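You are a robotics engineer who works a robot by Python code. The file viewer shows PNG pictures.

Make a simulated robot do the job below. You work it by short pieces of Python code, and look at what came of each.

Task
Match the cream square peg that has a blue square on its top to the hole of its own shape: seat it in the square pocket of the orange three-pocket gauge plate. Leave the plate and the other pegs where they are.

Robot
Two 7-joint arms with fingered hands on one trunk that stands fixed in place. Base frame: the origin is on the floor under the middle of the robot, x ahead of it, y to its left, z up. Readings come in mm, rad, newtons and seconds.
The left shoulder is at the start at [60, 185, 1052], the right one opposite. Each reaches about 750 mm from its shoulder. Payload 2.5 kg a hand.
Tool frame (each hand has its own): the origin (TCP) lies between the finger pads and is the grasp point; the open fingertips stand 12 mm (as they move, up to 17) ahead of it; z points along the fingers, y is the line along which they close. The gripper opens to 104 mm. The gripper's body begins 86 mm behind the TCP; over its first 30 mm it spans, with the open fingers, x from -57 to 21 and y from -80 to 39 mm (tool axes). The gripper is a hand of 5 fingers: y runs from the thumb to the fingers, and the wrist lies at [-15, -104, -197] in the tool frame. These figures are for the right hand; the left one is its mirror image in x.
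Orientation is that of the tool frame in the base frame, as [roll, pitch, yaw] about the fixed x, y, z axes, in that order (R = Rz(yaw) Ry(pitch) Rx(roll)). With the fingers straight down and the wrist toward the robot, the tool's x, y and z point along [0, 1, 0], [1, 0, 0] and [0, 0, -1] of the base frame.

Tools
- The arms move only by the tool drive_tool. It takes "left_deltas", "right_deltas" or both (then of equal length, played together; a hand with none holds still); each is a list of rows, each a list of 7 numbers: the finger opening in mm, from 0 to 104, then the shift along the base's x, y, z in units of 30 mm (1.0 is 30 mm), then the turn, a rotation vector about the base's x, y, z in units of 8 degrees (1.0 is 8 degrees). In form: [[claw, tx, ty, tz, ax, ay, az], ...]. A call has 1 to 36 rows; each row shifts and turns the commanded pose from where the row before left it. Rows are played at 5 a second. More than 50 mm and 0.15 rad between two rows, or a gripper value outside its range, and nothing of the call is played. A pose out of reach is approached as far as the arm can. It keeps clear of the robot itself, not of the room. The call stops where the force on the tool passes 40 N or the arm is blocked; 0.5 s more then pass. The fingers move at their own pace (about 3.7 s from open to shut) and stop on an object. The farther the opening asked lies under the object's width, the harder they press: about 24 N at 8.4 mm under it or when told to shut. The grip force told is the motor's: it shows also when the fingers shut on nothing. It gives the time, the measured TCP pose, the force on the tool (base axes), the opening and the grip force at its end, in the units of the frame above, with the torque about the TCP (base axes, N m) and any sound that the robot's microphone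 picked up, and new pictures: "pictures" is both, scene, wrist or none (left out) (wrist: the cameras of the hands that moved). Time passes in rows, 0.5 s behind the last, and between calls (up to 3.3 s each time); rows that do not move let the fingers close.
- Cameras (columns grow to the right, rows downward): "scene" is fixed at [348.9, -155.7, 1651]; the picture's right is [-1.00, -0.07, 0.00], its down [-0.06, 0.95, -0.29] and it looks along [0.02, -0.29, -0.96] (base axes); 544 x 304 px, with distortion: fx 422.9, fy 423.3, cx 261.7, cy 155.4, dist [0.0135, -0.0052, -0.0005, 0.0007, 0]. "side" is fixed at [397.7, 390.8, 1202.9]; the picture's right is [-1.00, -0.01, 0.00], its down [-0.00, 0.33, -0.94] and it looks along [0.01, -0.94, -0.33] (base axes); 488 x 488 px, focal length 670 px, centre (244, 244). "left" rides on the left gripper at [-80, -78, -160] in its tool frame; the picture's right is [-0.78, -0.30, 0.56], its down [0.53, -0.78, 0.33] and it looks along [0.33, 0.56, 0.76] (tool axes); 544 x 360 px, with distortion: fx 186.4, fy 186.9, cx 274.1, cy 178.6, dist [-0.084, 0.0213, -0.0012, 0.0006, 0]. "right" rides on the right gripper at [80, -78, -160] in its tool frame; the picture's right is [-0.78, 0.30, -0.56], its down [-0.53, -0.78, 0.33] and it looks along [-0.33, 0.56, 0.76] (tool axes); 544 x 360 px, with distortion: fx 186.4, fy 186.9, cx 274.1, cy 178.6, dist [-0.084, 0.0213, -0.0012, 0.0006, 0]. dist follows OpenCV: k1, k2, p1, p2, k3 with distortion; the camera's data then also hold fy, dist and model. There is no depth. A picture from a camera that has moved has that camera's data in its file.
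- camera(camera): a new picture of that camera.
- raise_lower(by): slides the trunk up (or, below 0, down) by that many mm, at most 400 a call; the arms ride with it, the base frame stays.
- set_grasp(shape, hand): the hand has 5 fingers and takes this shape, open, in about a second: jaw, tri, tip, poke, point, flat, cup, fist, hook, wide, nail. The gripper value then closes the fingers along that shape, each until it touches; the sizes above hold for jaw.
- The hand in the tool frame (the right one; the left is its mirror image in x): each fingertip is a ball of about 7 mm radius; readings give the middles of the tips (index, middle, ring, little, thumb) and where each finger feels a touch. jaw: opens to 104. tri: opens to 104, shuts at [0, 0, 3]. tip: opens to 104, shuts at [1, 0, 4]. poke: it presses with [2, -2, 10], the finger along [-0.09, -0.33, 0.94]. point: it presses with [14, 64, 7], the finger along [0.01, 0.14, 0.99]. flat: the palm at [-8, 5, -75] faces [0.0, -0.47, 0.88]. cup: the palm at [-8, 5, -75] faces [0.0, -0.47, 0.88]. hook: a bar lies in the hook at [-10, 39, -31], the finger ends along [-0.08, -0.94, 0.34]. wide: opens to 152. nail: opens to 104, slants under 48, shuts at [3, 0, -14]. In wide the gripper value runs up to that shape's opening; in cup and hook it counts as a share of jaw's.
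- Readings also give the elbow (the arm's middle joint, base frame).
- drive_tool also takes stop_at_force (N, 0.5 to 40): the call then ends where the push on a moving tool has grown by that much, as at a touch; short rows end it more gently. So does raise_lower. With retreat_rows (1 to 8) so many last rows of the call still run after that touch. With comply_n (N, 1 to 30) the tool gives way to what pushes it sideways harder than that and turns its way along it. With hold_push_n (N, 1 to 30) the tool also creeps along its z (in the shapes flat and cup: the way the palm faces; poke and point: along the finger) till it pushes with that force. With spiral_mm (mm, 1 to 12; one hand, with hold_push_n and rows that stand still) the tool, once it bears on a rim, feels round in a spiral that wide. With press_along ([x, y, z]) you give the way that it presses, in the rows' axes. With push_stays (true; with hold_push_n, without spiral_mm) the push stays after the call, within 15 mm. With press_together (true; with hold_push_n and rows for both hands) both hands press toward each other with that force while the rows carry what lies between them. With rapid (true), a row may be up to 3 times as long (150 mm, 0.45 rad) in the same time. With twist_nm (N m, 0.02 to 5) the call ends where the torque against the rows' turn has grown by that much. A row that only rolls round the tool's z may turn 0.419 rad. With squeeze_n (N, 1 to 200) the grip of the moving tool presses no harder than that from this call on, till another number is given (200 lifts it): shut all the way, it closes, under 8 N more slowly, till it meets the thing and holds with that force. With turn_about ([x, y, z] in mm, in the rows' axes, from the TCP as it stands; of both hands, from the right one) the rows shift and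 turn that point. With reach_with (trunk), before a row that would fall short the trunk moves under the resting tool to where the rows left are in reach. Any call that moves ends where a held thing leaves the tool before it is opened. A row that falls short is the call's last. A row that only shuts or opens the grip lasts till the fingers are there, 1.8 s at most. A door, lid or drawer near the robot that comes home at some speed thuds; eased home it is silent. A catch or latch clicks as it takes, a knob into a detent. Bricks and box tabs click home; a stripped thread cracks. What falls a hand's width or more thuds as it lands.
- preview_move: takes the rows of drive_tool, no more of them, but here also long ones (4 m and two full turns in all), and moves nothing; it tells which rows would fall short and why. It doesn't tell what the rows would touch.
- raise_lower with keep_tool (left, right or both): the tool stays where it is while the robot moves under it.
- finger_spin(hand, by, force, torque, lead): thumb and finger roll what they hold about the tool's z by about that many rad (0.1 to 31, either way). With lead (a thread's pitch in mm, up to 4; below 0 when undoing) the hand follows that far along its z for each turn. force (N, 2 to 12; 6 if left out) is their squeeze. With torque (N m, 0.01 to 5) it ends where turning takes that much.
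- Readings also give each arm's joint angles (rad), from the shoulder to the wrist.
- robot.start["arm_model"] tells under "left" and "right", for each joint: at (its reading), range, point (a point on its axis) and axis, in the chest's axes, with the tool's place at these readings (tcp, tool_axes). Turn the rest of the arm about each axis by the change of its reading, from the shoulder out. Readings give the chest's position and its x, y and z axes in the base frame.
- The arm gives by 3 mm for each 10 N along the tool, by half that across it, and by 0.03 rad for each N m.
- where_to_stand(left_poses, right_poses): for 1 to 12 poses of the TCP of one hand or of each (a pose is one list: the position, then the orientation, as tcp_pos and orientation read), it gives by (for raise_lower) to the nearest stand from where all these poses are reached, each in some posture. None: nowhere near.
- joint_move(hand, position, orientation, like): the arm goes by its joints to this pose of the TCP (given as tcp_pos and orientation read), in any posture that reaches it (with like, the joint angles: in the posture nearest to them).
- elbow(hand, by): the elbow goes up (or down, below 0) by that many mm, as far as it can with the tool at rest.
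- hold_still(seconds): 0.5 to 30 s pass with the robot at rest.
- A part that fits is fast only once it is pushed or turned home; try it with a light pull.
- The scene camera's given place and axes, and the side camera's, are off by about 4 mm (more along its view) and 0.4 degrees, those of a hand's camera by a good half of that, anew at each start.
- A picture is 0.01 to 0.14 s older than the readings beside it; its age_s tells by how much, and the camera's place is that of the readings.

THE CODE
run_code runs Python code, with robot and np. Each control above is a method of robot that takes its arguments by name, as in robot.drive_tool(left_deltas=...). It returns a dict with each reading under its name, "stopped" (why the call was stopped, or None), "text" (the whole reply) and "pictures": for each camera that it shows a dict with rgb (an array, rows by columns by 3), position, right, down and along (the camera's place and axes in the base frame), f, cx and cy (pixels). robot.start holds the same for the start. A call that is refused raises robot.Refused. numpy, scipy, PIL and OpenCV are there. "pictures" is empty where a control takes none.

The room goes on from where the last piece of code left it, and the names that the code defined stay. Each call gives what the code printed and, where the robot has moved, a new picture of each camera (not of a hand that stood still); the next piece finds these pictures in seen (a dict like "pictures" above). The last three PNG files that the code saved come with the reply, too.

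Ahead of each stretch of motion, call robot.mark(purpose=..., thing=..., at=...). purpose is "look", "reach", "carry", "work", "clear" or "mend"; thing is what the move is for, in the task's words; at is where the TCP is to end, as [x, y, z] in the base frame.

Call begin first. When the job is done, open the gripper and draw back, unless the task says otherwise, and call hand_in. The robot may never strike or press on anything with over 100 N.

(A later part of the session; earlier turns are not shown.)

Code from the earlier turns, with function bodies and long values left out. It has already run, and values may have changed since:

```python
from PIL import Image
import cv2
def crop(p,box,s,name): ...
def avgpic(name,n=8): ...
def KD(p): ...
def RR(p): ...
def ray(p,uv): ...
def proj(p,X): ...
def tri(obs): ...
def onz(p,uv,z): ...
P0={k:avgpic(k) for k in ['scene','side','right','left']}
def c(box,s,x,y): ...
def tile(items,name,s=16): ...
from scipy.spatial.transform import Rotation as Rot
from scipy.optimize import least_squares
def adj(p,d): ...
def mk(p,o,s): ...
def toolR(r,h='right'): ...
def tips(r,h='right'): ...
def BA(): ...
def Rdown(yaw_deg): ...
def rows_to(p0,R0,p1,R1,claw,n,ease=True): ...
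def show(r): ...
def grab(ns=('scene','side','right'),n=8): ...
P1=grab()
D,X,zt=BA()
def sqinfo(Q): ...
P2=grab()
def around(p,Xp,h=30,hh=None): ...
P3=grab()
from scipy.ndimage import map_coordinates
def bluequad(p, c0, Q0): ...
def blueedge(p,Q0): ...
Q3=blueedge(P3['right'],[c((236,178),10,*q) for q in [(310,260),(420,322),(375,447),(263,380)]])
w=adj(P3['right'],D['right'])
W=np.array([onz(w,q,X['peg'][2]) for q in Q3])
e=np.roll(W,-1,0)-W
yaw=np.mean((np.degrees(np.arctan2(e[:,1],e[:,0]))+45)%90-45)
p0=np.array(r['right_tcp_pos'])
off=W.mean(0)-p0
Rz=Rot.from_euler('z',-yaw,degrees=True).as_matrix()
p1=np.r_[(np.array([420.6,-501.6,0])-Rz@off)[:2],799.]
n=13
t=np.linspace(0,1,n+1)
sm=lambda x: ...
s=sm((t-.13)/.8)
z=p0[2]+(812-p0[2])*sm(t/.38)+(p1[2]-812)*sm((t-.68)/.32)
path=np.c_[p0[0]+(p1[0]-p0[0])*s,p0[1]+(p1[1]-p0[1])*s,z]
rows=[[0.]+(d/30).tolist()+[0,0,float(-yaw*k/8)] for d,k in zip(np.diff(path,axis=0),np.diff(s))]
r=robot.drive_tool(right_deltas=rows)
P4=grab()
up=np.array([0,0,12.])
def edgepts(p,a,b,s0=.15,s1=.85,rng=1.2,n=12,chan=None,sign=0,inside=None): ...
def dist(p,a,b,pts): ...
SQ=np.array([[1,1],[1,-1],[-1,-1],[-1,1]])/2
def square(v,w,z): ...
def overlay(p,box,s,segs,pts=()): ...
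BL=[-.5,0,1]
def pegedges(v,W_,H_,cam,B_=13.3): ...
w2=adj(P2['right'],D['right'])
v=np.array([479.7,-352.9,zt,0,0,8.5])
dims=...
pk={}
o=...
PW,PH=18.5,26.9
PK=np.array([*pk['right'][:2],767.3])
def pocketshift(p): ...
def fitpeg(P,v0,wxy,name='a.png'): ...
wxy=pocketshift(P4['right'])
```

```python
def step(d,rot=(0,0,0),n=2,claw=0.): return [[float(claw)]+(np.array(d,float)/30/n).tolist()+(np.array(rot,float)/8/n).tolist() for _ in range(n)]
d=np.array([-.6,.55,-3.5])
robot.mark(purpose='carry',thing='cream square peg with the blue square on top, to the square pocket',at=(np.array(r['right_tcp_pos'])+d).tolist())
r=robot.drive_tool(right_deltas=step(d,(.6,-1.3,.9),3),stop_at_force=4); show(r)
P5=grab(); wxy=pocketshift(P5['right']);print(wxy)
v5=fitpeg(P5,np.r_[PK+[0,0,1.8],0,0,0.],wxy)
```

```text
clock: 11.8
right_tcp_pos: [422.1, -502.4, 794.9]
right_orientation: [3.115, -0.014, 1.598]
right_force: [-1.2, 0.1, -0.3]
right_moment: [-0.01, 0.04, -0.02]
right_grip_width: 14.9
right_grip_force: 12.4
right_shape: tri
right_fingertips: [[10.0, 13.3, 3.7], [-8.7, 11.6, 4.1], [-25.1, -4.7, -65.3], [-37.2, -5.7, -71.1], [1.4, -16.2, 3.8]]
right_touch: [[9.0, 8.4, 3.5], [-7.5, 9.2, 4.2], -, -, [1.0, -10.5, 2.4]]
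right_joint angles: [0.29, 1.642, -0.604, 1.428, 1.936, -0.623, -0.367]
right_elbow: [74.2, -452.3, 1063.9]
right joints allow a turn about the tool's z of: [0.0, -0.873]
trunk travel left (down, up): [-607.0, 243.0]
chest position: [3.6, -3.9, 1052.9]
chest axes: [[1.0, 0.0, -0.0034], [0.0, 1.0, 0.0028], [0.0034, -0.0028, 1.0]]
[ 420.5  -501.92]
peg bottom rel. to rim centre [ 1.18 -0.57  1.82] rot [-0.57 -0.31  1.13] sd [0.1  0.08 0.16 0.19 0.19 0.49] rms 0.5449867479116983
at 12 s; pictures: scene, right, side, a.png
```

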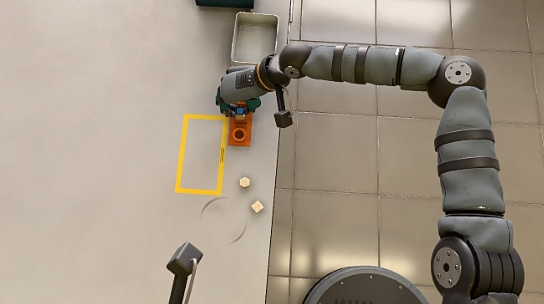

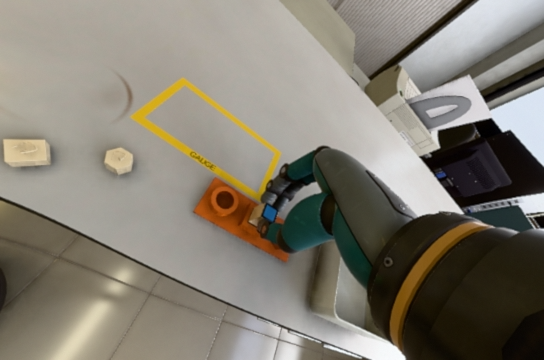

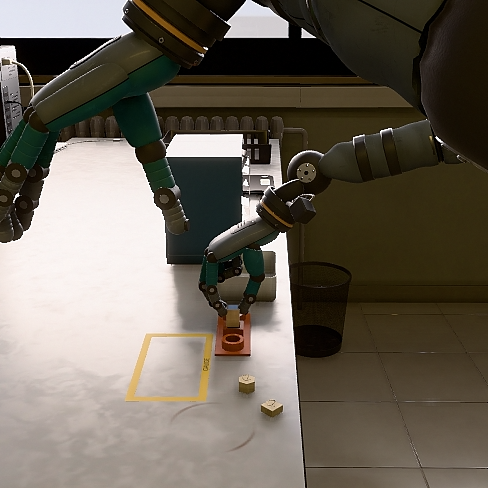

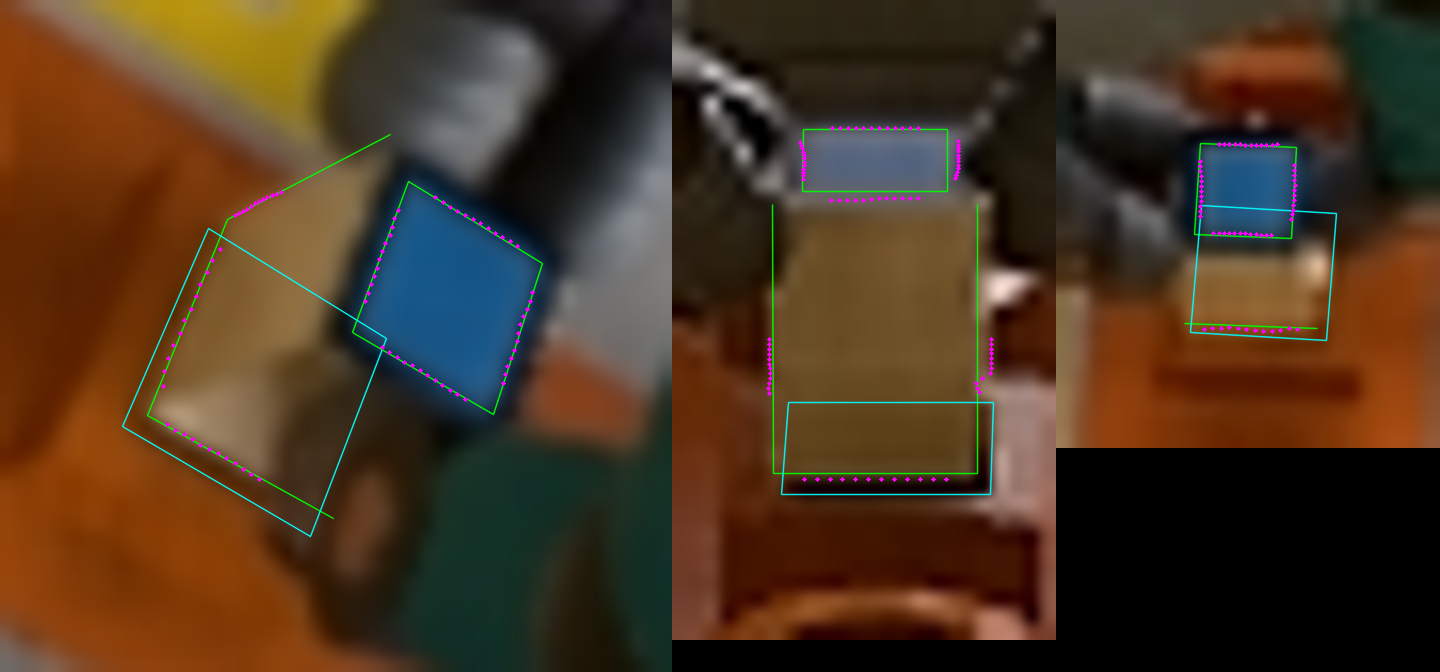

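```python
rows=step((-.9,.45,-.6),(.2,0,-.5),2)+step((0,0,-4),n=4)+step((0,0,-11),n=5)
print(robot.preview_move(right_deltas=rows)['text'])
robot.mark(purpose='work',thing='seat the cream square peg in the square pocket',at=[421.3,-502,780])
r=robot.drive_tool(right_deltas=rows,stop_at_force=3); show(r)
P6=grab()
tile([around(P6['right'],X['sq']+up,35),around(P6['side'],X['sq']+up,24,35)],'b.png',12)
```

```text
every row is in reach
right fingertips at the last pose, as now bent (base frame): [[433.0, -493.0, 775.0], [432.0, -510.0, 775.0], [414.0, -529.0, 843.0], [413.0, -541.0, 849.0], [404.0, -502.0, 775.0]]
clock: 13.6
right_tcp_pos: [421.1, -503.9, 793.1]
right_orientation: [3.115, -0.013, 1.589]
right_force: [0.4, -0.3, 0.6]
right_moment: [0.0, 0.02, 0.03]
right_grip_width: 15.0
right_grip_force: 11.9
right_shape: tri
right_fingertips: [[10.0, 13.3, 3.7], [-8.7, 11.6, 4.1], [-25.1, -4.7, -65.3], [-37.2, -5.7, -71.1], [1.4, -16.2, 3.8]]
right_touch: [[9.2, 8.1, 4.5], [-8.2, 8.3, 4.1], -, -, [0.7, -11.3, 2.4]]
right_joint angles: [0.284, 1.651, -0.614, 1.438, 1.937, -0.607, -0.354]
right_elbow: [75.3, -454.4, 1066.6]
right joints allow a turn about the tool's z of: [0.0, -0.873]
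trunk travel left (down, up): [-607.0, 243.0]
chest position: [3.5, -3.7, 1052.9]
chest axes: [[1.0, 0.0, -0.0033], [0.0, 1.0, 0.0027], [0.0033, -0.0027, 1.0]]
stopped in row 6 (right hand): the force on the tool changed by as much as was asked; the commanded pose now lies on the row's line, as far along as the tool got
right box [228, 181, 298, 251]
side box [209, 282, 257, 352]
at 14 s; pictures: scene, side, b.png
```

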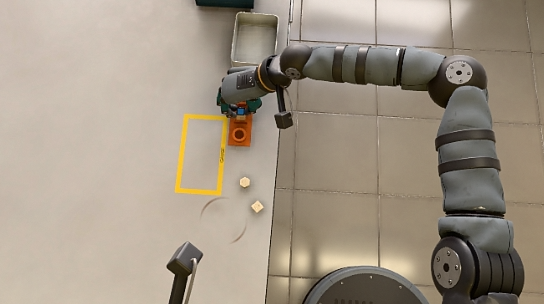

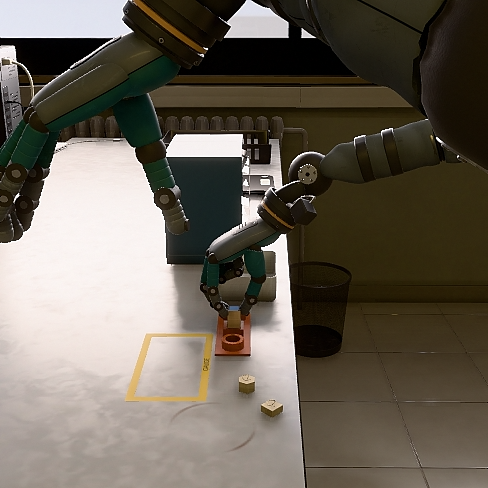

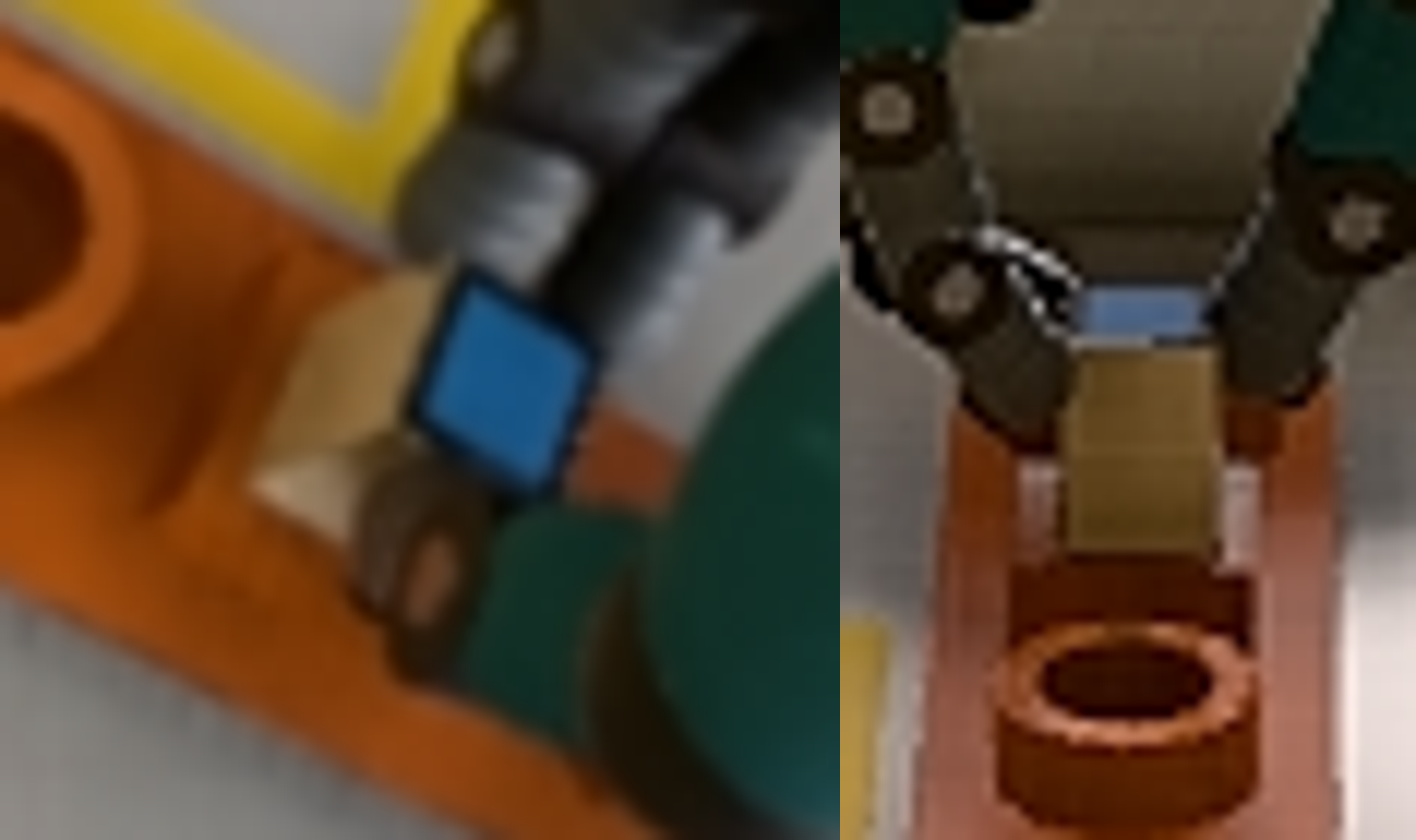

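```python
def ringfit(p):
    q=adj(p,D['right']);x=np.array([420.6,-457.3,10.]);th=np.linspace(0,2*np.pi,25)
    for it in range(4):
        Cc=np.c_[x[0]+x[2]*np.cos(th),x[1]+x[2]*np.sin(th),np.full(25,767.3)]
        pts=np.concatenate([edgepts(q,Cc[i],Cc[i+1],n=2,sign=-1,inside=np.r_[x[:2],767.3],rng=1.5) for i in range(24)])
        Wp=np.array([onz(q,u,767.3)[:2] for u in pts]);x=least_squares(lambda x:np.linalg.norm(Wp-x[:2],axis=1)-x[2],x).x
    return x
for P in (P4,P5): print(ringfit(P['right']),pocketshift(P['right'])-ringfit(P['right'])[:2])
dring=pocketshift(P4['right'])-ringfit(P4['right'])[:2]
fitpeg(P5,np.r_[PK+[0,0,1.8],0,0,0.],ringfit(P5['right'])[:2]+dring)
v6=fitpeg(P6,np.r_[PK+[0,0,0],0,0,0.],ringfit(P6['right'])[:2]+dring)
```

```text
[ 420.96 -457.24   10.38] [ -0.06 -43.39]
[ 420.86 -458.99   10.38] [ -0.36 -42.93]
peg bottom rel. to rim centre [ 0.93 -0.14  1.74] rot [-0.53 -0.26  0.92] sd [0.1  0.08 0.16 0.19 0.19 0.49] rms 0.49720070309654857
peg bottom rel. to rim centre [-1.01  0.31  0.19] rot [-0.12  0.2   0.68] sd [0.1  0.09 0.16 0.19 0.19 0.49] rms 0.5810487037136282
at 14 s; pictures: a.png
```

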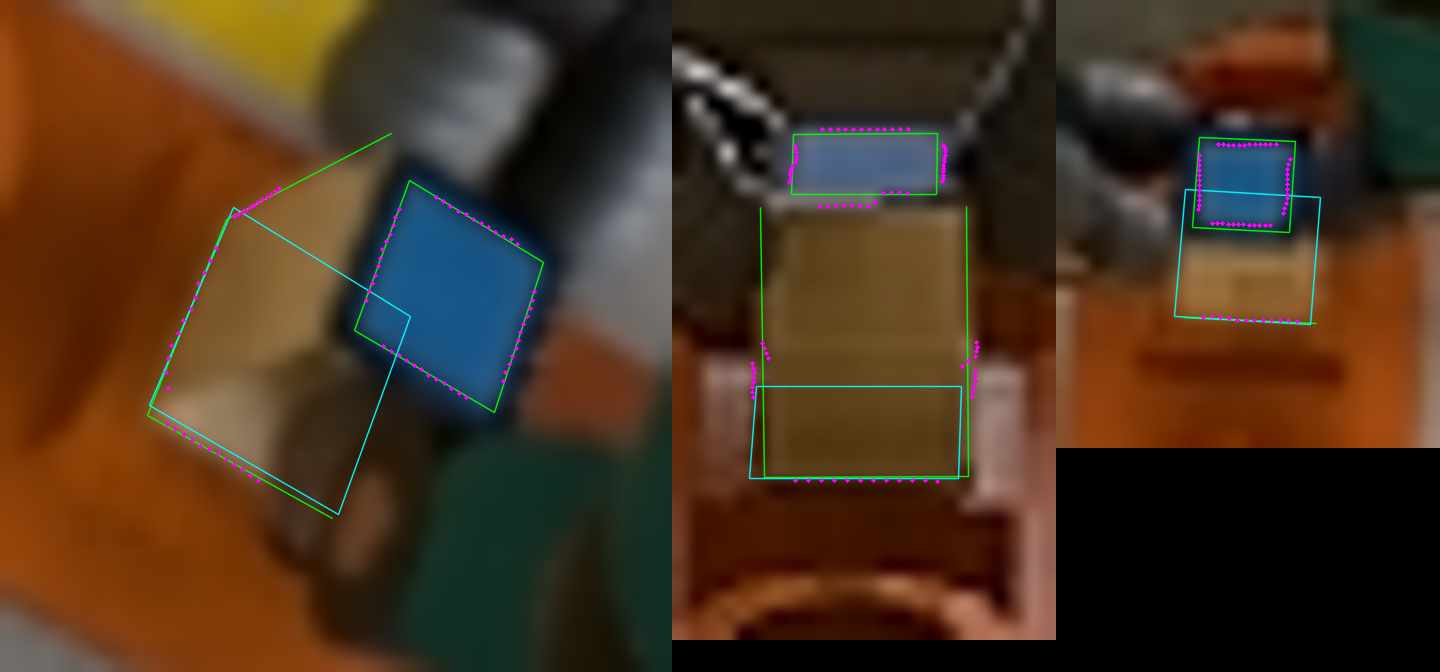

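```python
robot.mark(purpose='work',thing='seat the cream square peg in the square pocket',at=[422.1,-504,780])
r=robot.drive_tool(right_deltas=step((1.0,-.2,0),(0,0,-.2),4)+step((0,0,0),n=3),hold_push_n=2,press_along=[0,0,-1]); show(r)
P7=grab()
tile([around(P7['right'],X['sq']+up,35),around(P7['side'],X['sq']+up,24,35)],'b.png',12)
if r['right_tcp_pos'][2]>791: v7=fitpeg(P7,np.r_[PK+[0,0,0],0,0,0.],ringfit(P7['right'])[:2]+dring)
```

```text
clock: 15.1
right_tcp_pos: [421.5, -504.0, 792.9]
right_orientation: [3.115, -0.013, 1.589]
right_force: [-0.3, 0.5, 2.1]
right_mean force: [-0.6, -0.17, 2.53]
right_moment: [-0.02, -0.02, 0.03]
right_grip_width: 15.0
right_grip_force: 12.0
right_shape: tri
right_fingertips: [[10.0, 13.3, 3.7], [-8.7, 11.6, 4.1], [-25.1, -4.7, -65.3], [-37.2, -5.7, -71.1], [1.4, -16.2, 3.8]]
right_touch: [[9.3, 8.7, 4.0], [-7.8, 8.3, 3.7], -, -, [1.1, -10.9, 2.8]]
right_joint angles: [0.284, 1.646, -0.611, 1.435, 1.932, -0.611, -0.353]
right_elbow: [73.1, -455.5, 1062.0]
right joints allow a turn about the tool's z of: [0.0, -0.873]
trunk travel left (down, up): [-607.0, 243.0]
chest position: [3.3, -3.6, 1052.9]
chest axes: [[1.0, 0.0, -0.0031], [0.0, 1.0, 0.0026], [0.0031, -0.0026, 1.0]]
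right box [228, 181, 298, 251]
side box [209, 282, 257, 352]
peg bottom rel. to rim centre [-0.79  0.28  0.03] rot [0.31 0.58 0.74] sd [0.1  0.09 0.16 0.19 0.19 0.49] rms 0.6473875791564356
at 15 s; pictures: scene, side, b.png, a.png
```

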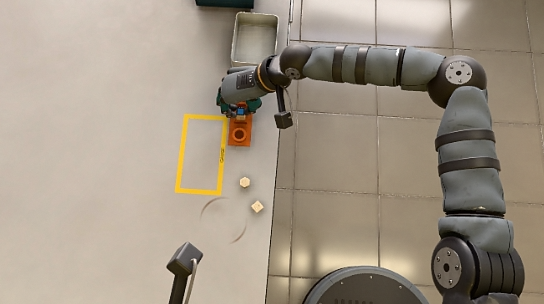

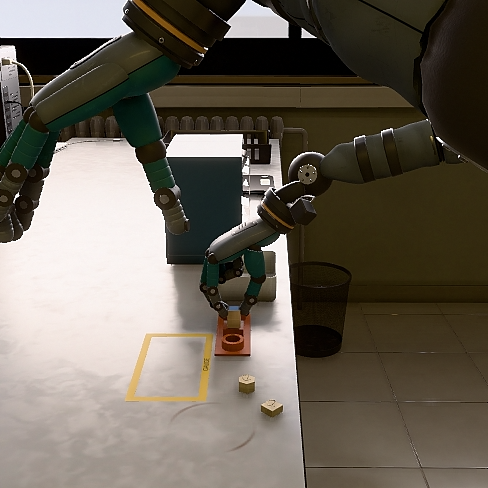

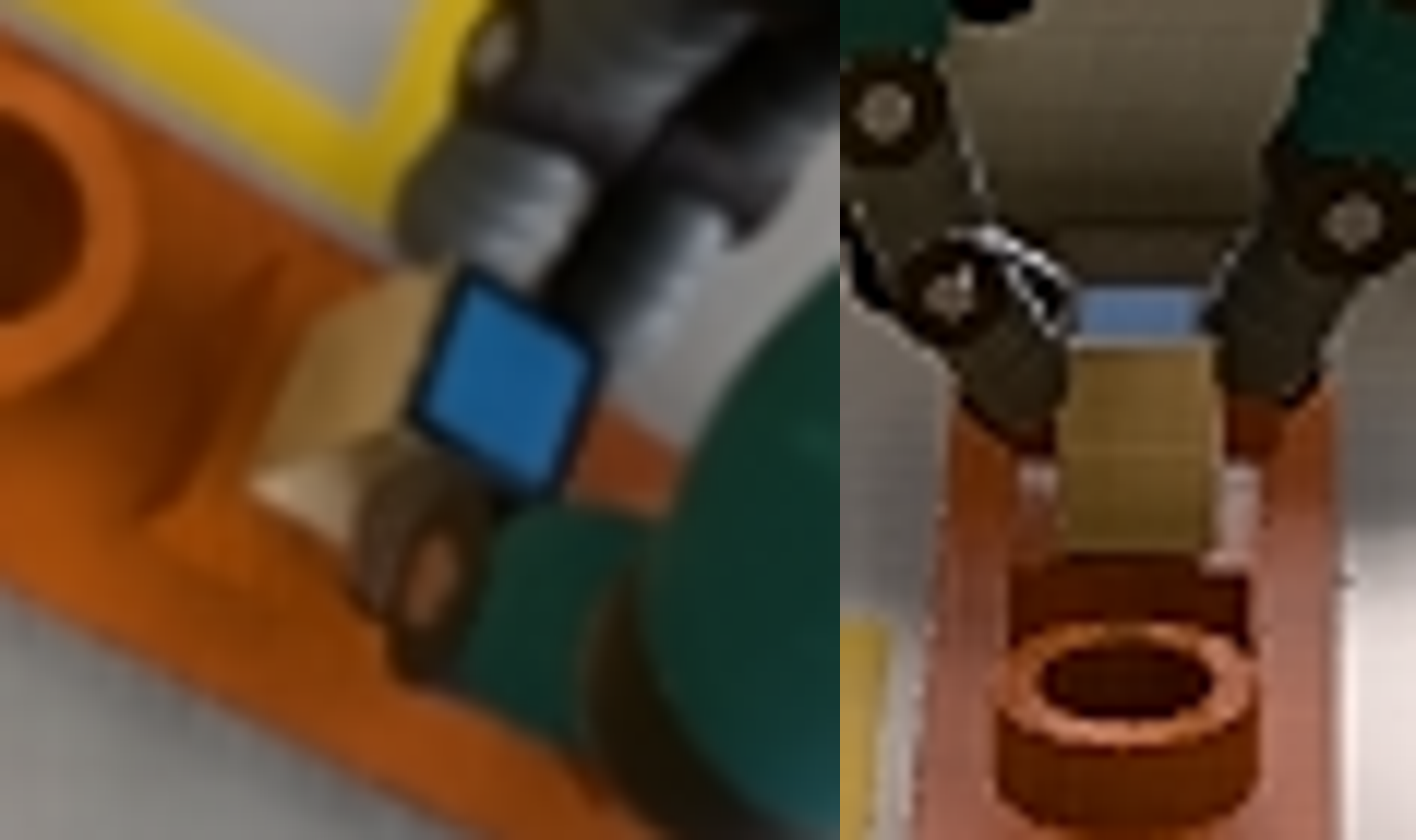

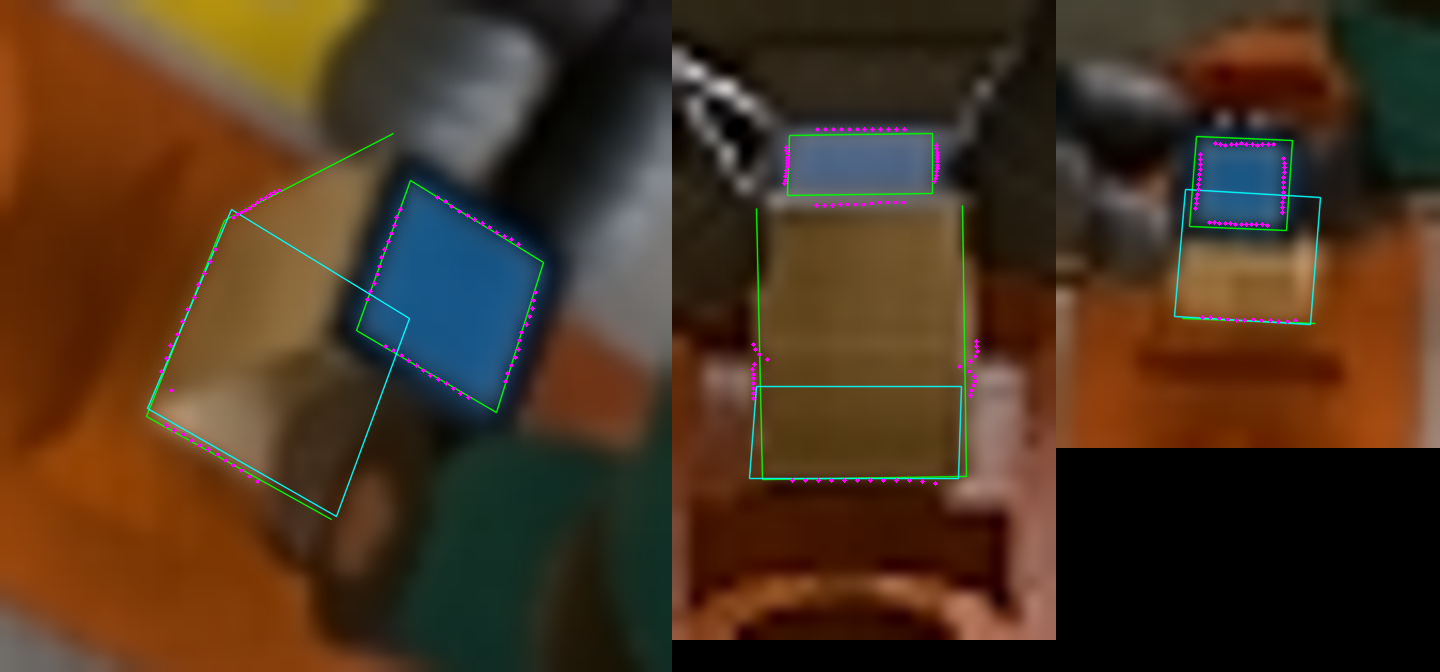

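```python
r=robot.drive_tool(right_deltas=step((.3,-.15,.8),(0,0,0),2)); show(r)
P8=grab()
v8=fitpeg(P8,np.r_[PK+[0,0,0.5],0,0,0.],ringfit(P8['right'])[:2]+dring)
tile([around(P8['right'],X['sq']+up,35),around(P8['side'],X['sq']+up,24,35)],'b.png',12)
```

```text
clock: 15.6
right_tcp_pos: [421.5, -502.5, 792.9]
right_orientation: [3.117, -0.016, 1.589]
right_force: [0.5, 0.6, 1.4]
right_moment: [0.02, 0.05, 0.01]
right_grip_width: 15.0
right_grip_force: 12.2
right_shape: tri
right_fingertips: [[10.0, 13.3, 3.7], [-8.7, 11.6, 4.1], [-25.1, -4.7, -65.3], [-37.2, -5.7, -71.1], [1.4, -16.2, 3.8]]
right_touch: [[9.2, 7.8, 3.9], [-7.9, 8.3, 3.7], -, -, [1.6, -11.2, 2.9]]
right_joint angles: [0.286, 1.644, -0.607, 1.433, 1.93, -0.614, -0.351]
right_elbow: [73.1, -455.5, 1062.0]
right joints allow a turn about the tool's z of: [0.0, -0.873]
trunk travel left (down, up): [-607.0, 243.0]
chest position: [3.5, -3.8, 1052.8]
chest axes: [[1.0, 0.0, -0.0033], [0.0, 1.0, 0.0027], [0.0033, -0.0027, 1.0]]
peg bottom rel. to rim centre [-0.52  0.45  0.23] rot [0.24 0.47 0.13] sd [0.1  0.09 0.16 0.19 0.19 0.49] rms 0.4914194913167017
right box [227, 181, 297, 251]
side box [209, 282, 257, 352]
at 16 s; pictures: scene, side, a.png, b.png
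```

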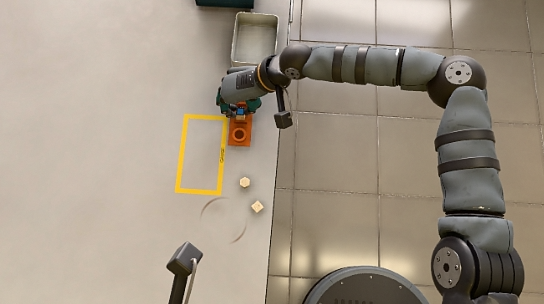

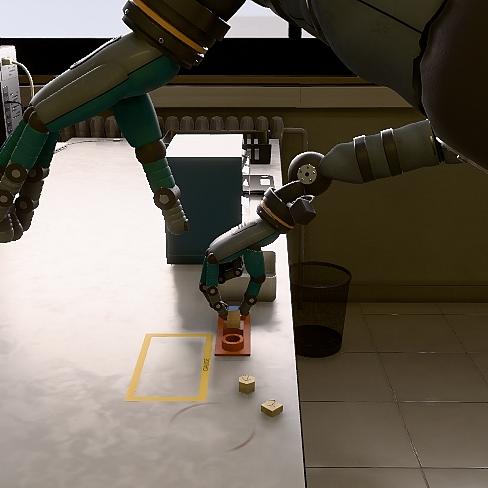

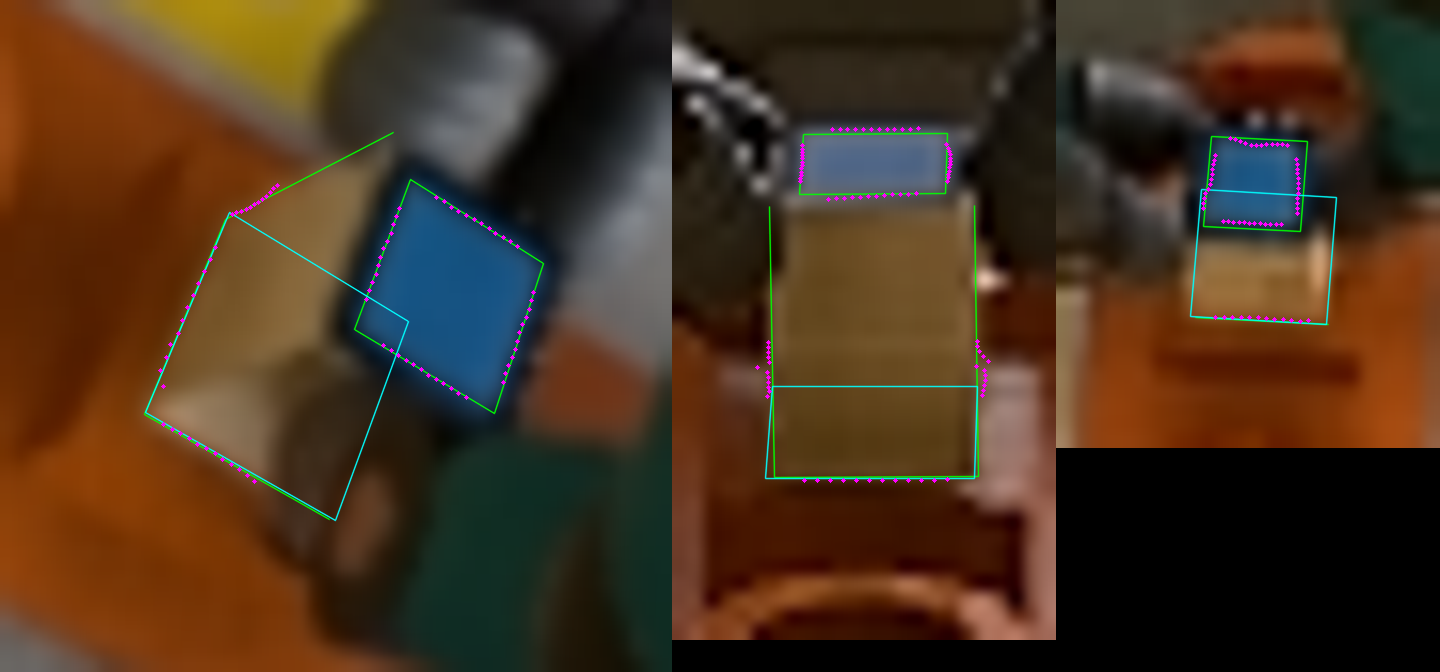

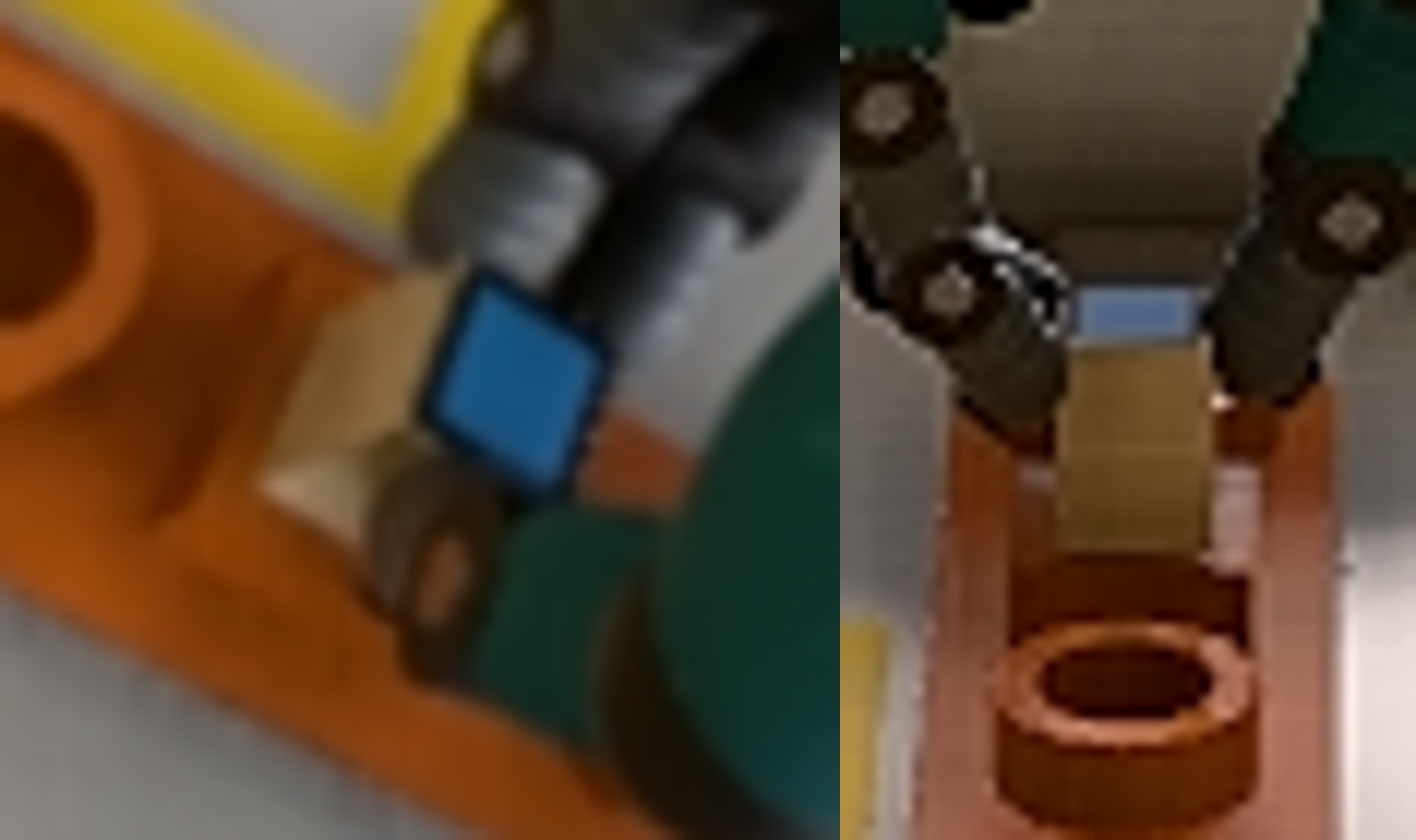

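```python
r=robot.drive_tool(right_deltas=step((.4,-.5,.1),(0,0,0),2)); show(r)
P9=grab()
v9=fitpeg(P9,np.r_[PK+[0,0,0.3],0,0,0.],ringfit(P9['right'])[:2]+dring)
tile([around(P9['right'],X['sq']+up,35),around(P9['side'],X['sq']+up,24,35)],'b.png',12)
```

```text
clock: 16.1
right_tcp_pos: [422.0, -502.7, 793.0]
right_orientation: [3.117, -0.015, 1.589]
right_force: [0.9, 0.1, -0.1]
right_moment: [0.01, 0.01, -0.02]
right_grip_width: 14.9
right_grip_force: 12.4
right_shape: tri
right_fingertips: [[10.0, 13.3, 3.7], [-8.7, 11.6, 4.1], [-25.1, -4.7, -65.3], [-37.2, -5.7, -71.1], [1.4, -16.2, 3.8]]
right_touch: [[9.2, 7.3, 3.8], [-7.8, 8.1, 4.0], -, -, [1.3, -11.5, 2.2]]
right_joint angles: [0.286, 1.642, -0.606, 1.431, 1.927, -0.618, -0.351]
right_elbow: [75.4, -453.3, 1065.3]
right joints allow a turn about the tool's z of: [0.0, -0.873]
trunk travel left (down, up): [-607.0, 243.0]
chest position: [3.6, -3.9, 1052.9]
chest axes: [[1.0, 0.0, -0.0034], [0.0, 1.0, 0.0028], [0.0034, -0.0028, 1.0]]
peg bottom rel. to rim centre [0.27 0.4  0.41] rot [ 0.14 -0.11  0.64] sd [0.1  0.09 0.16 0.19 0.19 0.49] rms 0.46062084948296206
right box [227, 181, 297, 251]
side box [209, 282, 257, 352]
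at 16 s; pictures: scene, side, a.png, b.png
```

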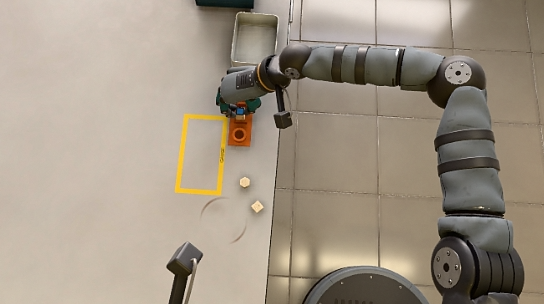

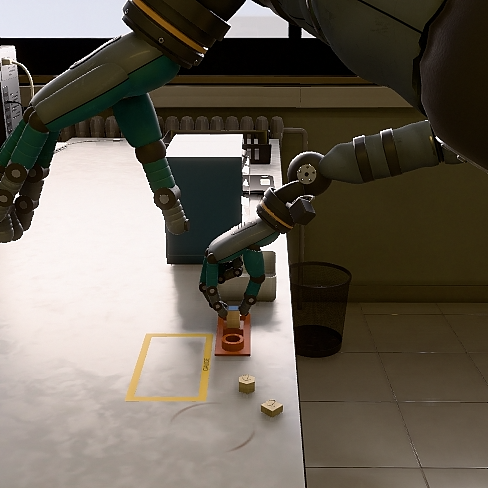

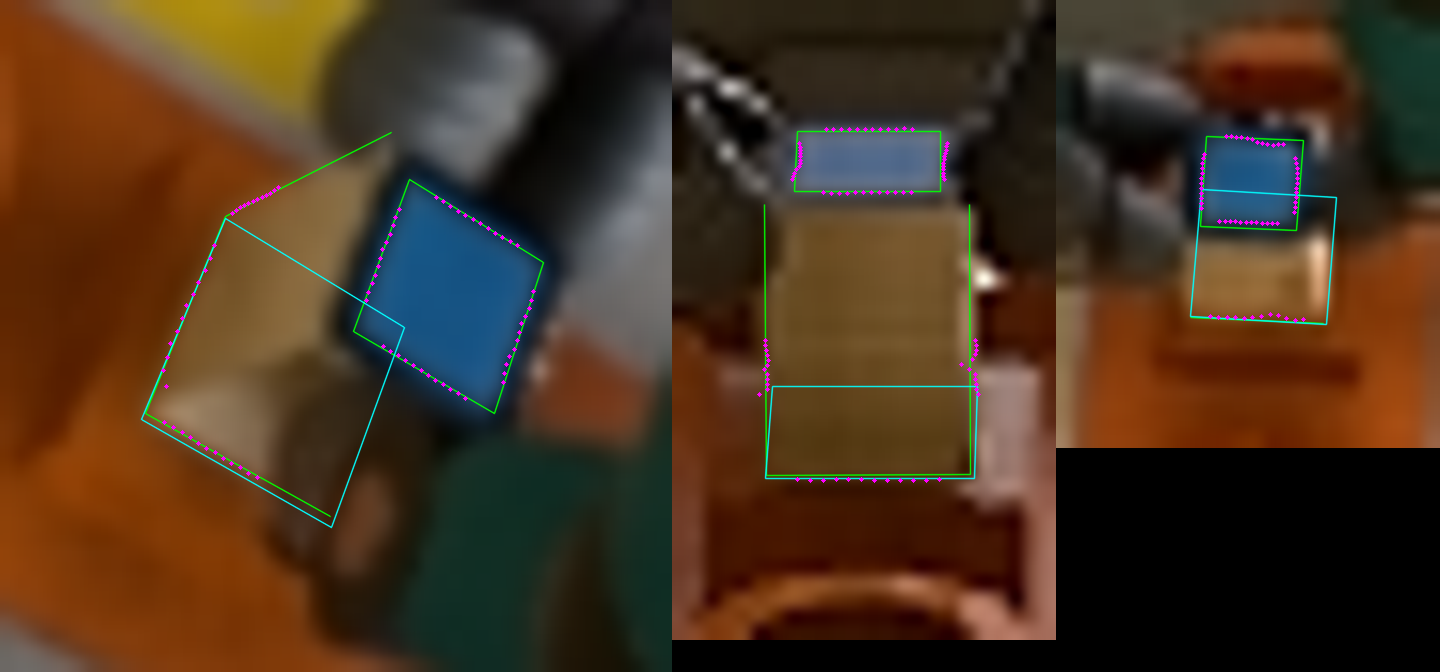

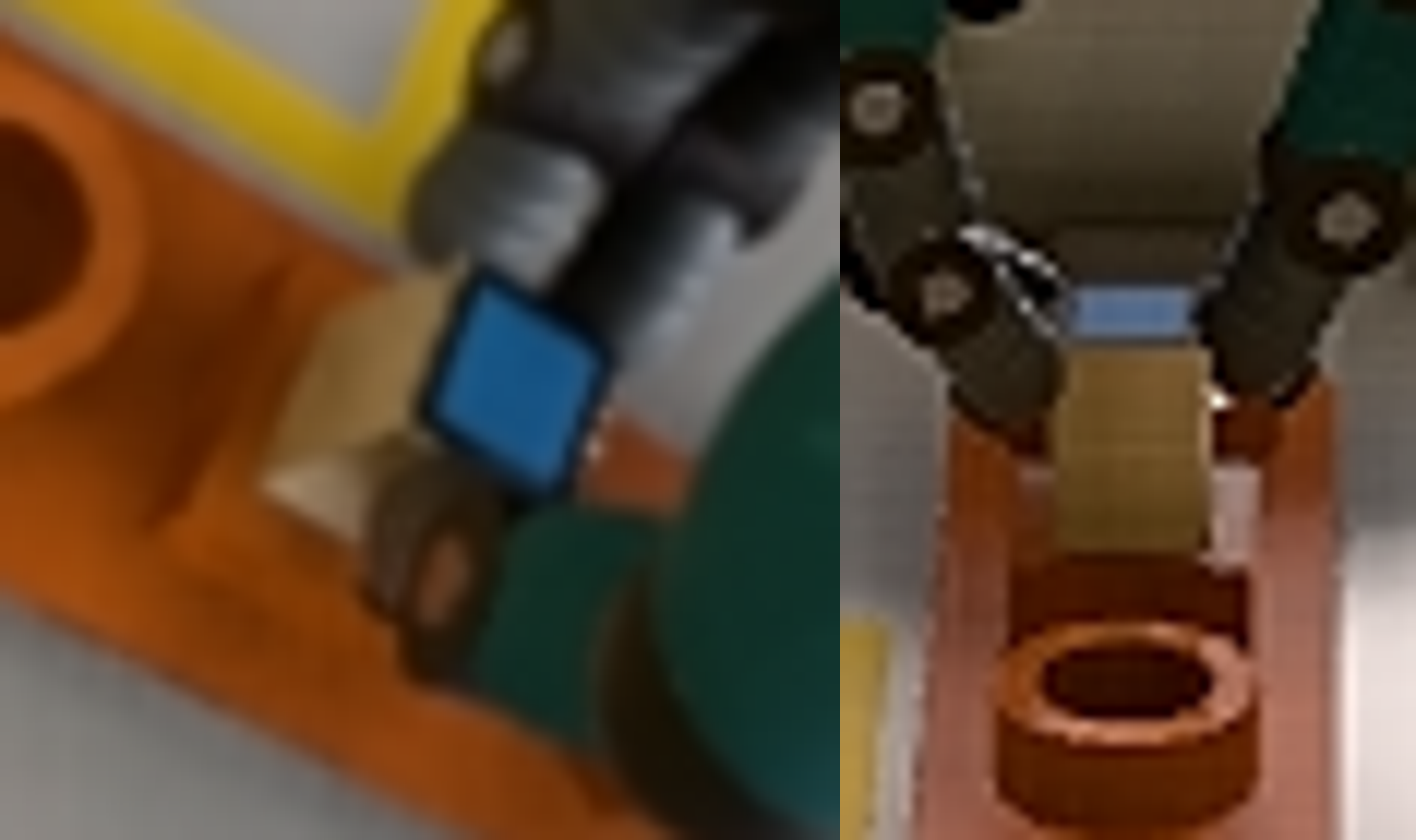

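```python
robot.mark(purpose='work',thing='seat the cream square peg in the square pocket',at=[422,-503.1,780])
r=robot.drive_tool(right_deltas=step((-.1,-.4,0),(0,0,-.1),1)+step((0,0,-3),n=3)+step((0,0,-12),n=5),stop_at_force=3.5); show(r)
P10=grab()
tile([around(P10['right'],X['sq']+up,35),around(P10['side'],X['sq']+up,24,35)],'b.png',12)
if r['right_tcp_pos'][2]>791: v10=fitpeg(P10,np.r_[PK+[0,0,0],0,0,0.],ringfit(P10['right'])[:2]+dring)
```

```text
clock: 17.8
right_tcp_pos: [421.6, -504.0, 792.4]
right_orientation: [3.117, -0.016, 1.589]
right_force: [0.7, -0.2, -0.3]
right_moment: [-0.01, 0.0, 0.0]
right_grip_width: 14.9
right_grip_force: 11.7
right_shape: tri
right_fingertips: [[10.0, 13.3, 3.7], [-8.7, 11.6, 4.1], [-25.1, -4.7, -65.3], [-37.2, -5.7, -71.1], [1.4, -16.2, 3.8]]
right_touch: [[8.5, 8.0, 3.5], [-7.8, 8.0, 3.1], -, -, [1.2, -11.1, 3.3]]
right_joint angles: [0.286, 1.637, -0.606, 1.426, 1.927, -0.618, -0.356]
right_elbow: [73.7, -455.0, 1059.1]
right joints allow a turn about the tool's z of: [0.0, -0.873]
trunk travel left (down, up): [-607.0, 243.0]
chest position: [3.7, -4.0, 1052.8]
chest axes: [[1.0, 0.0001, -0.0034], [0.0, 1.0, 0.0029], [0.0034, -0.0029, 1.0]]
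stopped in row 6 (right hand): the force on the tool changed by as much as was asked; the commanded pose now lies on the row's line, as far along as the tool got
right box [227, 181, 297, 251]
side box [209, 282, 257, 352]
peg bottom rel. to rim centre [ 0.3  -0.31 -1.35] rot [ 0.8  -0.4  -0.26] sd [0.1  0.09 0.16 0.19 0.19 0.5 ] rms 0.5428350398406762
at 18 s; pictures: scene, side, b.png, a.png
```

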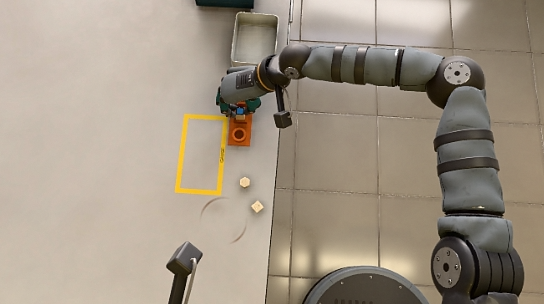

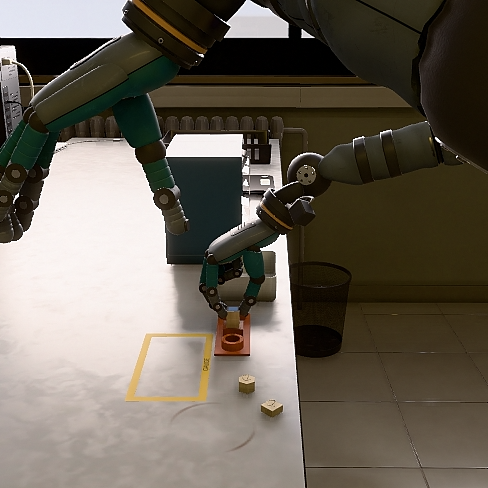

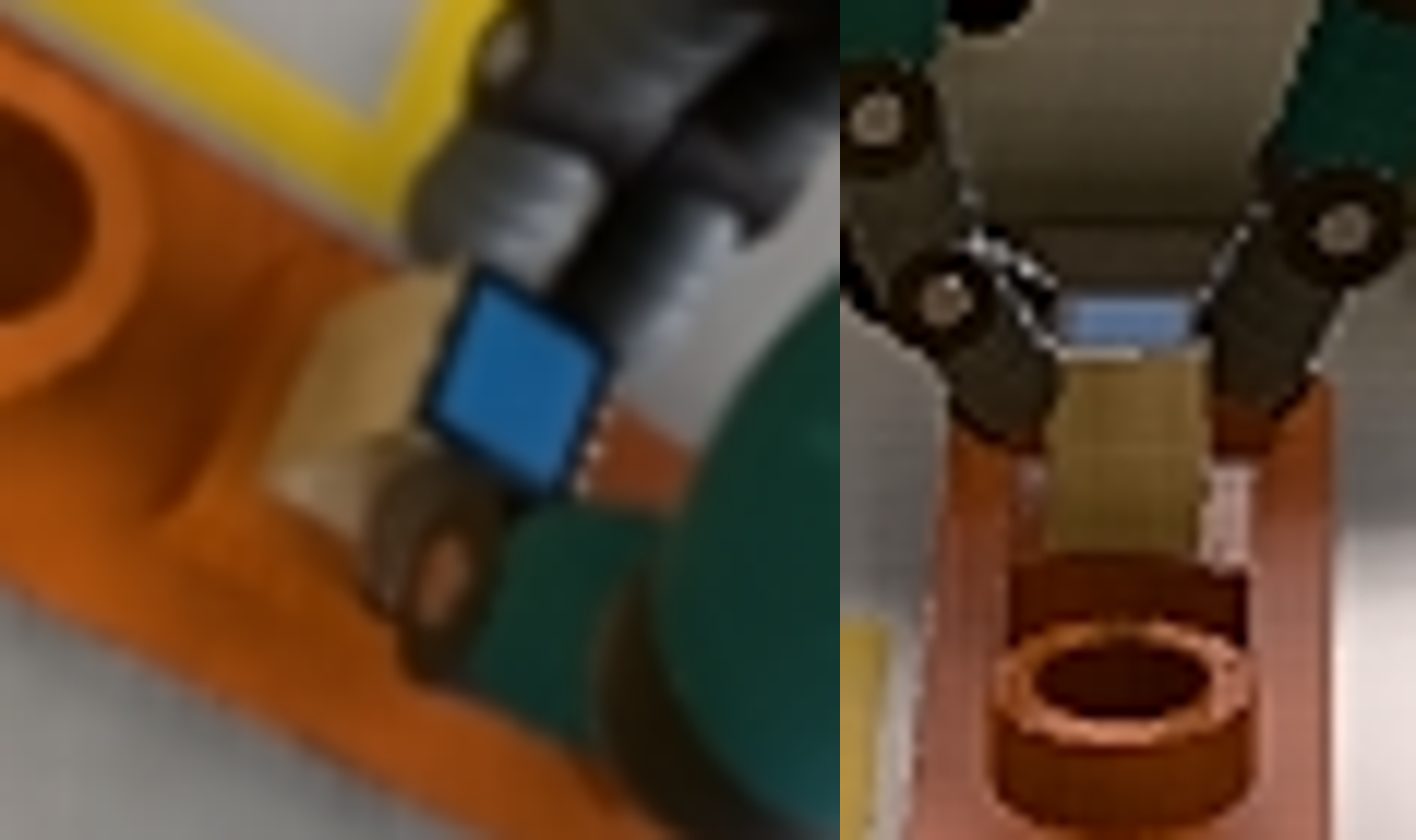

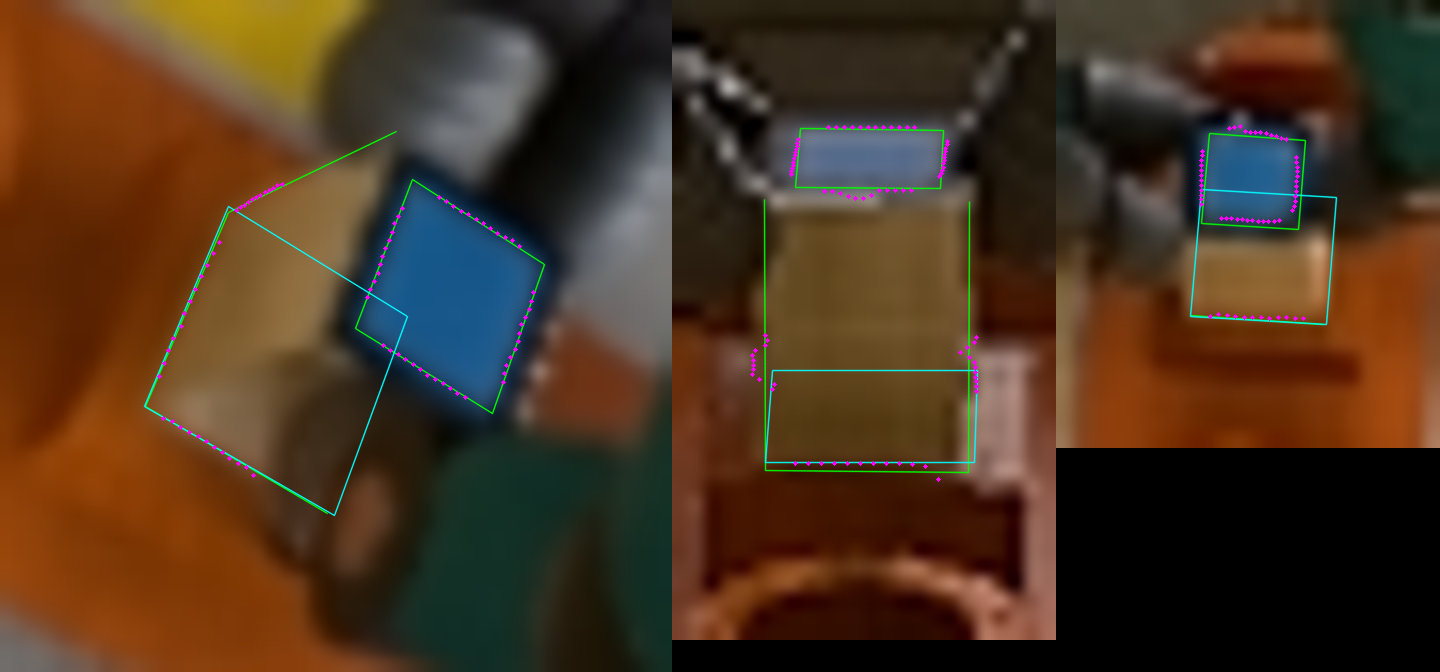

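```python
robot.mark(purpose='work',thing='seat the cream square peg in the square pocket',at=[421.8,-503.6,780])
r=robot.drive_tool(right_deltas=step((0,0,0),n=8),hold_push_n=6,press_along=[0,0,-1]); show(r)
P11=grab()
tile([around(P11['right'],X['sq']+up,35),around(P11['side'],X['sq']+up,24,35)],'b.png',12)
```

```text
clock: 19.6
right_tcp_pos: [423.5, -503.5, 779.4]
right_orientation: [3.113, -0.013, 1.585]
right_force: [-1.4, 1.0, 5.7]
right_mean force: [-0.27, 0.36, 1.65]
right_moment: [-0.06, 0.04, 0.04]
right_grip_width: 15.0
right_grip_force: 12.4
right_shape: tri
right_fingertips: [[10.0, 13.3, 3.7], [-8.7, 11.6, 4.1], [-25.1, -4.7, -65.3], [-37.2, -5.7, -71.1], [1.4, -16.2, 3.8]]
right_touch: [[9.1, 8.1, 3.6], [-7.8, 6.3, 3.6], -, -, [0.5, -10.9, 3.2]]
right_joint angles: [0.276, 1.609, -0.611, 1.41, 1.915, -0.599, -0.367]
right_elbow: [71.9, -457.0, 1054.6]
right joints allow a turn about the tool's z of: [0.0, -0.873]
trunk travel left (down, up): [-607.0, 243.0]
chest position: [3.5, -2.2, 1052.6]
chest axes: [[1.0, 0.0, -0.0026], [0.0001, 1.0, 0.0019], [0.0026, -0.0019, 1.0]]
right box [232, 179, 302, 249]
side box [209, 282, 257, 352]
at 20 s; pictures: scene, right, side, b.png
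```

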